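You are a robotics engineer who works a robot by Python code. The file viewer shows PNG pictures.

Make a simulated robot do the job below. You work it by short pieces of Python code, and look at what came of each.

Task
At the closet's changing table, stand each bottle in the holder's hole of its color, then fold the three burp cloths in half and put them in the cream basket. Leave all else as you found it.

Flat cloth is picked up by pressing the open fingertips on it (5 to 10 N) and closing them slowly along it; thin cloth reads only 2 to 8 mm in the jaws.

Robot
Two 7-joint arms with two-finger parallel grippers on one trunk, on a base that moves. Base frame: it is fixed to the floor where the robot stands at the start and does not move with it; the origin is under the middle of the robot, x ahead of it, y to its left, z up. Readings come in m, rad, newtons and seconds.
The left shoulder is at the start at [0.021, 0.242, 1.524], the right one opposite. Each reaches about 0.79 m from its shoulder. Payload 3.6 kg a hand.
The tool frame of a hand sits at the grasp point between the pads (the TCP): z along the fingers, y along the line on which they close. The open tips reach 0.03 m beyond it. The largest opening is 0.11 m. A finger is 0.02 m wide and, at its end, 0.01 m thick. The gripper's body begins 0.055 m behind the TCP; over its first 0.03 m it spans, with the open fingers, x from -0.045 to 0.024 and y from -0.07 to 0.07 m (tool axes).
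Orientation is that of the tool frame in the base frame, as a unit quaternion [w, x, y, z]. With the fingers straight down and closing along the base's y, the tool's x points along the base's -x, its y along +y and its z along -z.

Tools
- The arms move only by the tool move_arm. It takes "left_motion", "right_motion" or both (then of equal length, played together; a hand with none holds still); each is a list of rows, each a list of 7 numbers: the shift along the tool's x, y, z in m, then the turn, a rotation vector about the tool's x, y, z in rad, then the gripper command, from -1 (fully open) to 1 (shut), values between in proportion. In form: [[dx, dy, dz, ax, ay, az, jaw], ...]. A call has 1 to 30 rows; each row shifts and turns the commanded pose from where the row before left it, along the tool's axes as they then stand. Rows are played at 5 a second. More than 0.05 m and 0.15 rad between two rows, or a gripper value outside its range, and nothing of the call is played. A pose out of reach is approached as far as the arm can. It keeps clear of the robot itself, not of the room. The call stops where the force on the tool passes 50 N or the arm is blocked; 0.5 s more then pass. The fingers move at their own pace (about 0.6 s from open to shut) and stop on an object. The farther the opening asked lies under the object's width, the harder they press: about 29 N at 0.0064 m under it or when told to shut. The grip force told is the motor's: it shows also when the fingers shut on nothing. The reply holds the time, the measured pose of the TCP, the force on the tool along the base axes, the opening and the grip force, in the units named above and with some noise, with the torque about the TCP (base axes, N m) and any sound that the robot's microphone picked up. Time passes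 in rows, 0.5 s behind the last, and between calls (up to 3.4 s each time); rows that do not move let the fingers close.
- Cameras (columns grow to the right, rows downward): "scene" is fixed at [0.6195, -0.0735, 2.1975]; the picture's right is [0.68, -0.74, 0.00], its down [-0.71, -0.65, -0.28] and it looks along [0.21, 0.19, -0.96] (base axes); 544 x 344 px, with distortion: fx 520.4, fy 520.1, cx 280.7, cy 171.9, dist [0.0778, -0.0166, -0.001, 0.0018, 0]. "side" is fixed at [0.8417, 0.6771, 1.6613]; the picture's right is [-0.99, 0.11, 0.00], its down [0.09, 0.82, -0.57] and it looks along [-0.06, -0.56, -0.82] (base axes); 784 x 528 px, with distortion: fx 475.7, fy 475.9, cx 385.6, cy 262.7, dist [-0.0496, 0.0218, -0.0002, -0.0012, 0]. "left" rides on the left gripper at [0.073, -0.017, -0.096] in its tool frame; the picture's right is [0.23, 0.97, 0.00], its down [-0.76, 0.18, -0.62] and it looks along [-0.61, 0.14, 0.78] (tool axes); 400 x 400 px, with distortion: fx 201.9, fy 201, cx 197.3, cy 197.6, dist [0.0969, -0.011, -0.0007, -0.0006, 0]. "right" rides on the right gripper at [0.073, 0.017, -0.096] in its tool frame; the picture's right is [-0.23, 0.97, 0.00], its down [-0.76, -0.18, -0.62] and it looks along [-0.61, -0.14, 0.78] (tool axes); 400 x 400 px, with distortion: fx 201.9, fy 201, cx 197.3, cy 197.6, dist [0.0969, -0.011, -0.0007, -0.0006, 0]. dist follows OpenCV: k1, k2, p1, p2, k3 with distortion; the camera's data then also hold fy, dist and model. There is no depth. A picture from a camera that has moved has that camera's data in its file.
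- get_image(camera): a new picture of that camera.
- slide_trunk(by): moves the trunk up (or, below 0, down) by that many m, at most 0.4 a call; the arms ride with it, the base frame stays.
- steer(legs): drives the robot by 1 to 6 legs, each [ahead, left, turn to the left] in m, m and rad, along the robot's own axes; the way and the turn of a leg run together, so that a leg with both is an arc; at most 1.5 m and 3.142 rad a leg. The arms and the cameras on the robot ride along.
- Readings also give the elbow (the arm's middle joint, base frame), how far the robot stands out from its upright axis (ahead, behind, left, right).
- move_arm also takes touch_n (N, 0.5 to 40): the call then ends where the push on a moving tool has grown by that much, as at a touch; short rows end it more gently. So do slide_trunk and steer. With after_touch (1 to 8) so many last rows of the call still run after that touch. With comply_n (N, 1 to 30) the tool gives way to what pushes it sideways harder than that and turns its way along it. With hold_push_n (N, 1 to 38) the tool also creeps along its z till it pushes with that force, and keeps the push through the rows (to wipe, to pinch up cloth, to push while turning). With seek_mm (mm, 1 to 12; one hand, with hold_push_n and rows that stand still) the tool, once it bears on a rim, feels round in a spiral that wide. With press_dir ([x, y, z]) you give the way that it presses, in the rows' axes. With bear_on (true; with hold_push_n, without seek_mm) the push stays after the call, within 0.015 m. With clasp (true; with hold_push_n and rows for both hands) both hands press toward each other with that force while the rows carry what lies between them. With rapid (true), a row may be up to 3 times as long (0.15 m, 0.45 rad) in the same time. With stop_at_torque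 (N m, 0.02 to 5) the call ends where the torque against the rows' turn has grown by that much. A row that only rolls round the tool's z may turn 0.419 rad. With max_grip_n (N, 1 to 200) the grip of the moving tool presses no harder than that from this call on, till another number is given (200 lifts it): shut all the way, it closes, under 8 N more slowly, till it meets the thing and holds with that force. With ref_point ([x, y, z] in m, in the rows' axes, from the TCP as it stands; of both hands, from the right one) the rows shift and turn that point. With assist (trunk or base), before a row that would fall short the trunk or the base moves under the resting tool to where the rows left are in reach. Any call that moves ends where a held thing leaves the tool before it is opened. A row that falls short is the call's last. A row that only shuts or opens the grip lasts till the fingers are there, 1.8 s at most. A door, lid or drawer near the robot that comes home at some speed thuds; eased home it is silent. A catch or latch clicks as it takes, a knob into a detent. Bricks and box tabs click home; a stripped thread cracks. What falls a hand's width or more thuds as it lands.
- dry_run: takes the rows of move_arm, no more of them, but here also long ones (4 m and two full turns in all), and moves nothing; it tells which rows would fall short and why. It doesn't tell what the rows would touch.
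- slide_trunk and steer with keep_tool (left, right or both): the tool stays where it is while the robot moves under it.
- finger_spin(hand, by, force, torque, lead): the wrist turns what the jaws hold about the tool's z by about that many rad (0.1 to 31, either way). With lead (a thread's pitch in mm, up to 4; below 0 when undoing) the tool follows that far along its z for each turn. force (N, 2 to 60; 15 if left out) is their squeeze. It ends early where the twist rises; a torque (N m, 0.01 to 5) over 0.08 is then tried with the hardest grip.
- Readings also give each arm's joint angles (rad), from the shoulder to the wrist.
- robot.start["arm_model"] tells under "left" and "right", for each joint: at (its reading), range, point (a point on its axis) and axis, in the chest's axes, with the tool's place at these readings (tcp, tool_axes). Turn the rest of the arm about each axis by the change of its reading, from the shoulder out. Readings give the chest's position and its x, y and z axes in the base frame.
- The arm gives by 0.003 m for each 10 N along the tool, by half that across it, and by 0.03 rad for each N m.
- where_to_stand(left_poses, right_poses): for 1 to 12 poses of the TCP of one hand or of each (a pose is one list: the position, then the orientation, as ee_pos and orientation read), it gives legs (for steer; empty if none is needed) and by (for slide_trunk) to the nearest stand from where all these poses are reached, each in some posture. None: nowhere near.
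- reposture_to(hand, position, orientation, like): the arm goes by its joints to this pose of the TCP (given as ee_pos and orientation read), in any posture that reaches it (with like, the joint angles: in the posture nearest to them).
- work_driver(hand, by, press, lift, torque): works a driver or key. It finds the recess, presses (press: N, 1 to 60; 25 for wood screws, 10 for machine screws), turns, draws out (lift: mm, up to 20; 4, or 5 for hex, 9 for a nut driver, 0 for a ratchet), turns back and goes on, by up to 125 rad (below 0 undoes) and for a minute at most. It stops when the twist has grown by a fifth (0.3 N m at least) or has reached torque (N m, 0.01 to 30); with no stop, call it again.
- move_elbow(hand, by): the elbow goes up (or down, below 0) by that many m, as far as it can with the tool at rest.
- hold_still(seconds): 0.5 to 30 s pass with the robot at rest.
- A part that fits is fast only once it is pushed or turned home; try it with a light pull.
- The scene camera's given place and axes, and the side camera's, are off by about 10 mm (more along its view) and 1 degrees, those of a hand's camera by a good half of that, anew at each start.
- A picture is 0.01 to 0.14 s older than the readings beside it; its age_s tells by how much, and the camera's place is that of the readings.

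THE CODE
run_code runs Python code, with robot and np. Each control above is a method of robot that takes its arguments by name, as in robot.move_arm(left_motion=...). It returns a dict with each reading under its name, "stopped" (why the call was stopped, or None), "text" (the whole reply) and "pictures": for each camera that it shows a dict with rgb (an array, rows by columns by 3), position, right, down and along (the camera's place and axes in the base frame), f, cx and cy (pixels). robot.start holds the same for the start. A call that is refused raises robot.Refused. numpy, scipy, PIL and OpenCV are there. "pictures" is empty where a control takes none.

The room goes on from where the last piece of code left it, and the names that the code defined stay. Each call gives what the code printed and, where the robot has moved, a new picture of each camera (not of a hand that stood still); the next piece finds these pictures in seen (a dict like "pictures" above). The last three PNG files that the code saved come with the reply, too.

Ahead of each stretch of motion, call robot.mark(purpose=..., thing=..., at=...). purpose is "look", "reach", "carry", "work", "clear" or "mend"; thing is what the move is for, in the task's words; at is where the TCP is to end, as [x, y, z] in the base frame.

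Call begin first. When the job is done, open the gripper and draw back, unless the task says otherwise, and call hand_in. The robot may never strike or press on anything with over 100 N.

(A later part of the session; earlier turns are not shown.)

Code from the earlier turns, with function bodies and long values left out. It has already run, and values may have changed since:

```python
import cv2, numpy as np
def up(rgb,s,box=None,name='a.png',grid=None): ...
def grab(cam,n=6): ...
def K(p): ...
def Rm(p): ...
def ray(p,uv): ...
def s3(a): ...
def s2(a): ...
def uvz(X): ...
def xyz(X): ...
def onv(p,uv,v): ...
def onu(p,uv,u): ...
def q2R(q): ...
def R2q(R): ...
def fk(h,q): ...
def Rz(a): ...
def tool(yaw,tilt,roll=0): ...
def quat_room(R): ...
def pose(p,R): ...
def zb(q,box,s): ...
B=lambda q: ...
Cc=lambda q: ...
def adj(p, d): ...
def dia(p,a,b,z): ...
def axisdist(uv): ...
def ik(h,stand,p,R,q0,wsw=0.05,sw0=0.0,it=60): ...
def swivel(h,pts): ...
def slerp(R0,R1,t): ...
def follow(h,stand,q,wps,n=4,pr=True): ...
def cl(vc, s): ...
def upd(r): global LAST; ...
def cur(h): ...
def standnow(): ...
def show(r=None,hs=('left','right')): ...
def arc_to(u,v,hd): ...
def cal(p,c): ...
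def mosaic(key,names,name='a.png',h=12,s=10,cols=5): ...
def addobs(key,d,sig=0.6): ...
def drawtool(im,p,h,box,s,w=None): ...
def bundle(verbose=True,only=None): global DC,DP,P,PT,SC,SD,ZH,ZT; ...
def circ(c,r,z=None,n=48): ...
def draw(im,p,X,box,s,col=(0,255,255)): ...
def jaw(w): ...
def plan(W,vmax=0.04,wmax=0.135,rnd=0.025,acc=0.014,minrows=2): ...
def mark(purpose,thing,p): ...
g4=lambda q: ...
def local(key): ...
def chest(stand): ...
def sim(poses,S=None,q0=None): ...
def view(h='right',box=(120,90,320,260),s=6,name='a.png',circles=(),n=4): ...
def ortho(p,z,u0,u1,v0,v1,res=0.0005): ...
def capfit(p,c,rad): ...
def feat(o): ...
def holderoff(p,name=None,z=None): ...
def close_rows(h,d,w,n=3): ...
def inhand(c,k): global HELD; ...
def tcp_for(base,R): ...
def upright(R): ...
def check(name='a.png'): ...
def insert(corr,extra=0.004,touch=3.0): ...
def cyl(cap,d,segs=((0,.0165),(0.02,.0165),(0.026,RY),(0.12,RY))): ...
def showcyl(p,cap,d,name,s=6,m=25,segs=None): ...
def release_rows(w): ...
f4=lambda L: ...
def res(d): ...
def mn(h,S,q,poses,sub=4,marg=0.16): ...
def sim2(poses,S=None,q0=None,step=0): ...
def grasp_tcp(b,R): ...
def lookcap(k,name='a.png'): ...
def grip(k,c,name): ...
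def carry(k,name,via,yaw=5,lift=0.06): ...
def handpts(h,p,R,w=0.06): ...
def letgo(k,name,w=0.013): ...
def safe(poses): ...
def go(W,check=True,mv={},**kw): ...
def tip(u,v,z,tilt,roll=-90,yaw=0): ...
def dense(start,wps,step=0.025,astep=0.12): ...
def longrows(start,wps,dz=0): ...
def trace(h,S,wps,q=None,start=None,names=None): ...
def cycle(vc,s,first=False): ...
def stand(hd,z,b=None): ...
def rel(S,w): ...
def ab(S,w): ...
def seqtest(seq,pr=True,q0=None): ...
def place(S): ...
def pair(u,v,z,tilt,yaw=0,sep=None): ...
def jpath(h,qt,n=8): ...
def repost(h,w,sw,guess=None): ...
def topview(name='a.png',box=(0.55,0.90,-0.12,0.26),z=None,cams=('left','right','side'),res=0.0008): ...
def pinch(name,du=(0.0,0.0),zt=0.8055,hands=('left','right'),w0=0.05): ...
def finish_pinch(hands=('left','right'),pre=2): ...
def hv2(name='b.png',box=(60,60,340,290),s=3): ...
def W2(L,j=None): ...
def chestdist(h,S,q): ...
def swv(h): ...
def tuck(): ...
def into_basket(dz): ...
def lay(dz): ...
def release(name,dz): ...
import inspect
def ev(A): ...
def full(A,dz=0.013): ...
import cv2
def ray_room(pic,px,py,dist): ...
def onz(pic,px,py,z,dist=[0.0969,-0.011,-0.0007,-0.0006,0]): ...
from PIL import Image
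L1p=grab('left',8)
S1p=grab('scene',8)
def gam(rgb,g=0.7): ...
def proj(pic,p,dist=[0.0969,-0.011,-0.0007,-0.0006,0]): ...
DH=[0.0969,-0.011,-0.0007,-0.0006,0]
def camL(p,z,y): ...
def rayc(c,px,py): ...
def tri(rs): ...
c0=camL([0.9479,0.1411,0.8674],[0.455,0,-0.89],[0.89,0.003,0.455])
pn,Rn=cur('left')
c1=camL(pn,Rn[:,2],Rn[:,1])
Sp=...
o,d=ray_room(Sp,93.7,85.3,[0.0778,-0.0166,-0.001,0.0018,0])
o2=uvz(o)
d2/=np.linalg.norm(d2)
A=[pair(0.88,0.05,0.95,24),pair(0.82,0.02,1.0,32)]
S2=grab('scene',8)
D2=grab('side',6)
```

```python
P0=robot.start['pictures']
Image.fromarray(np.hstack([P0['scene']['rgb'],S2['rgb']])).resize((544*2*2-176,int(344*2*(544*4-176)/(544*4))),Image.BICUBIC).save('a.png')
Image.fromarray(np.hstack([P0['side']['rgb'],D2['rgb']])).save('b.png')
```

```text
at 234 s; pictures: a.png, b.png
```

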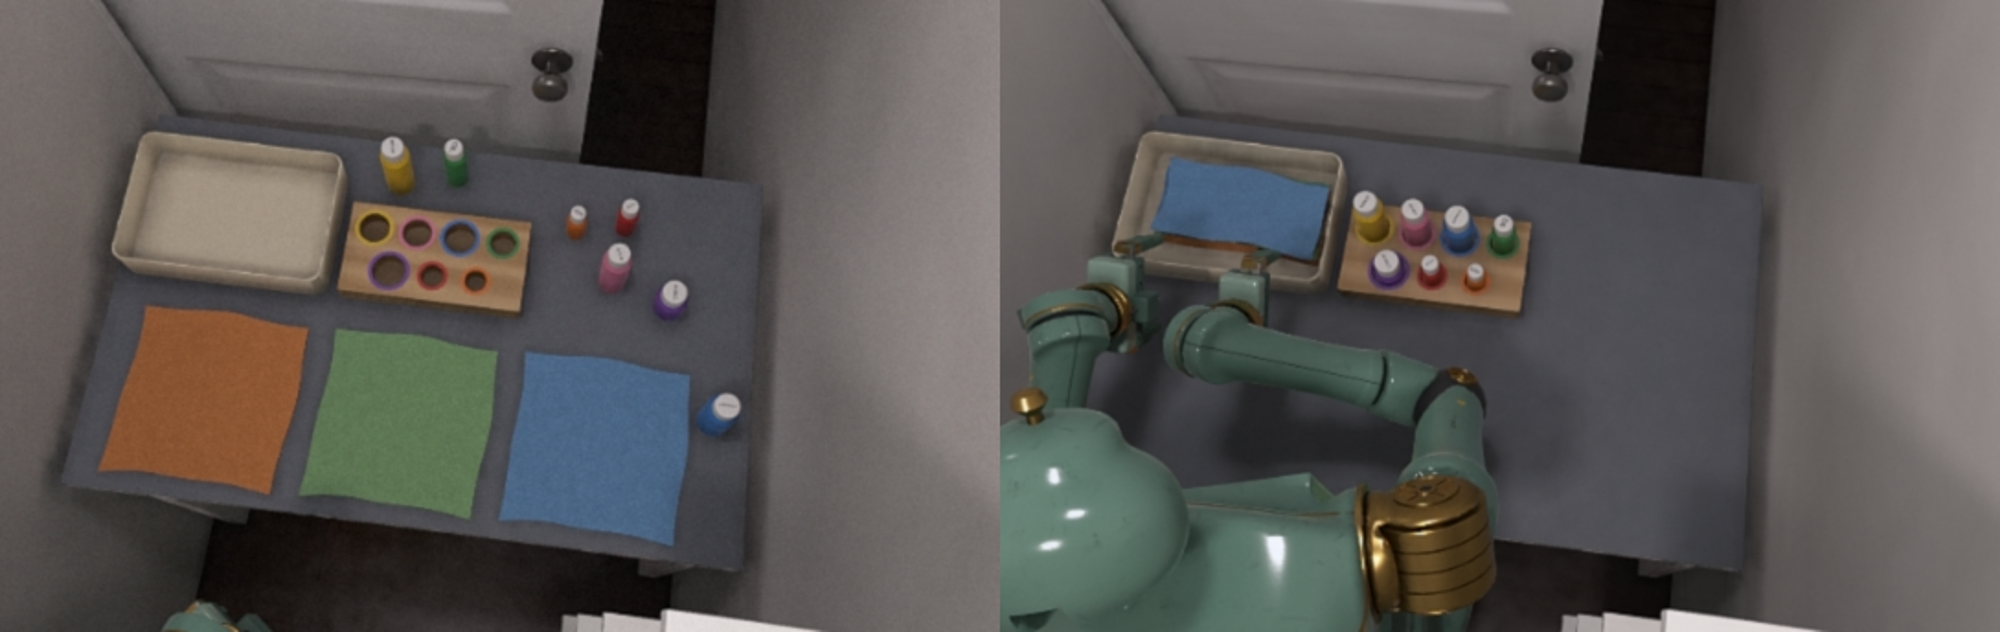

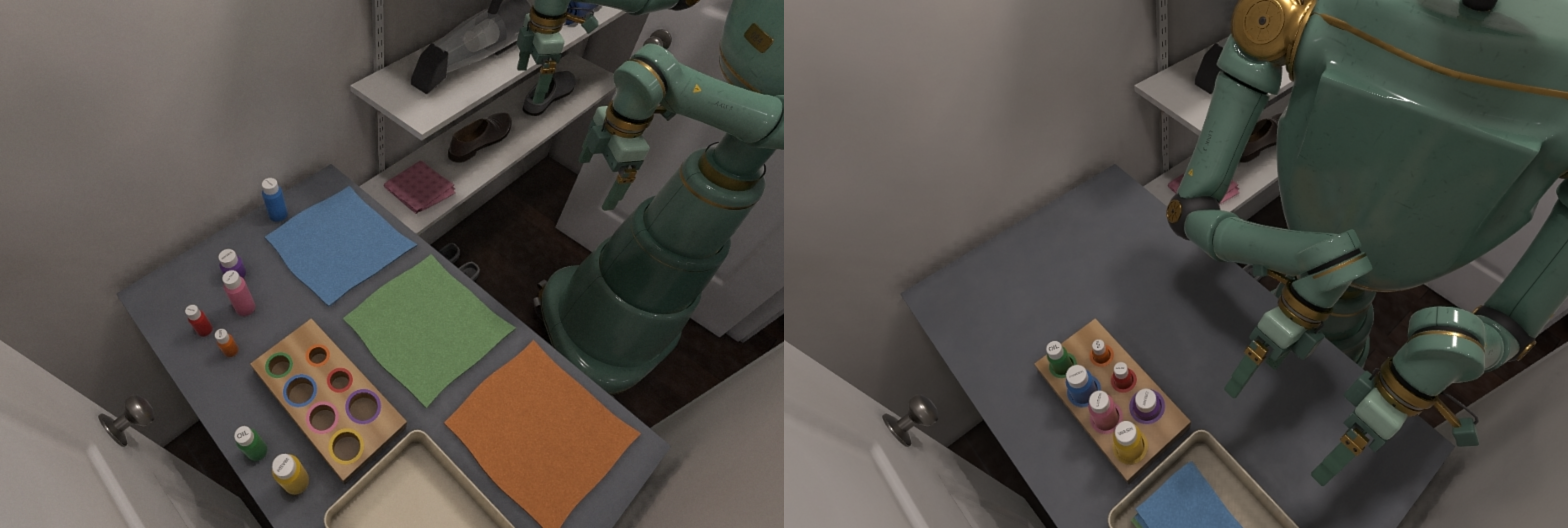

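Request:
hand_in()

```text
Handed in.
```

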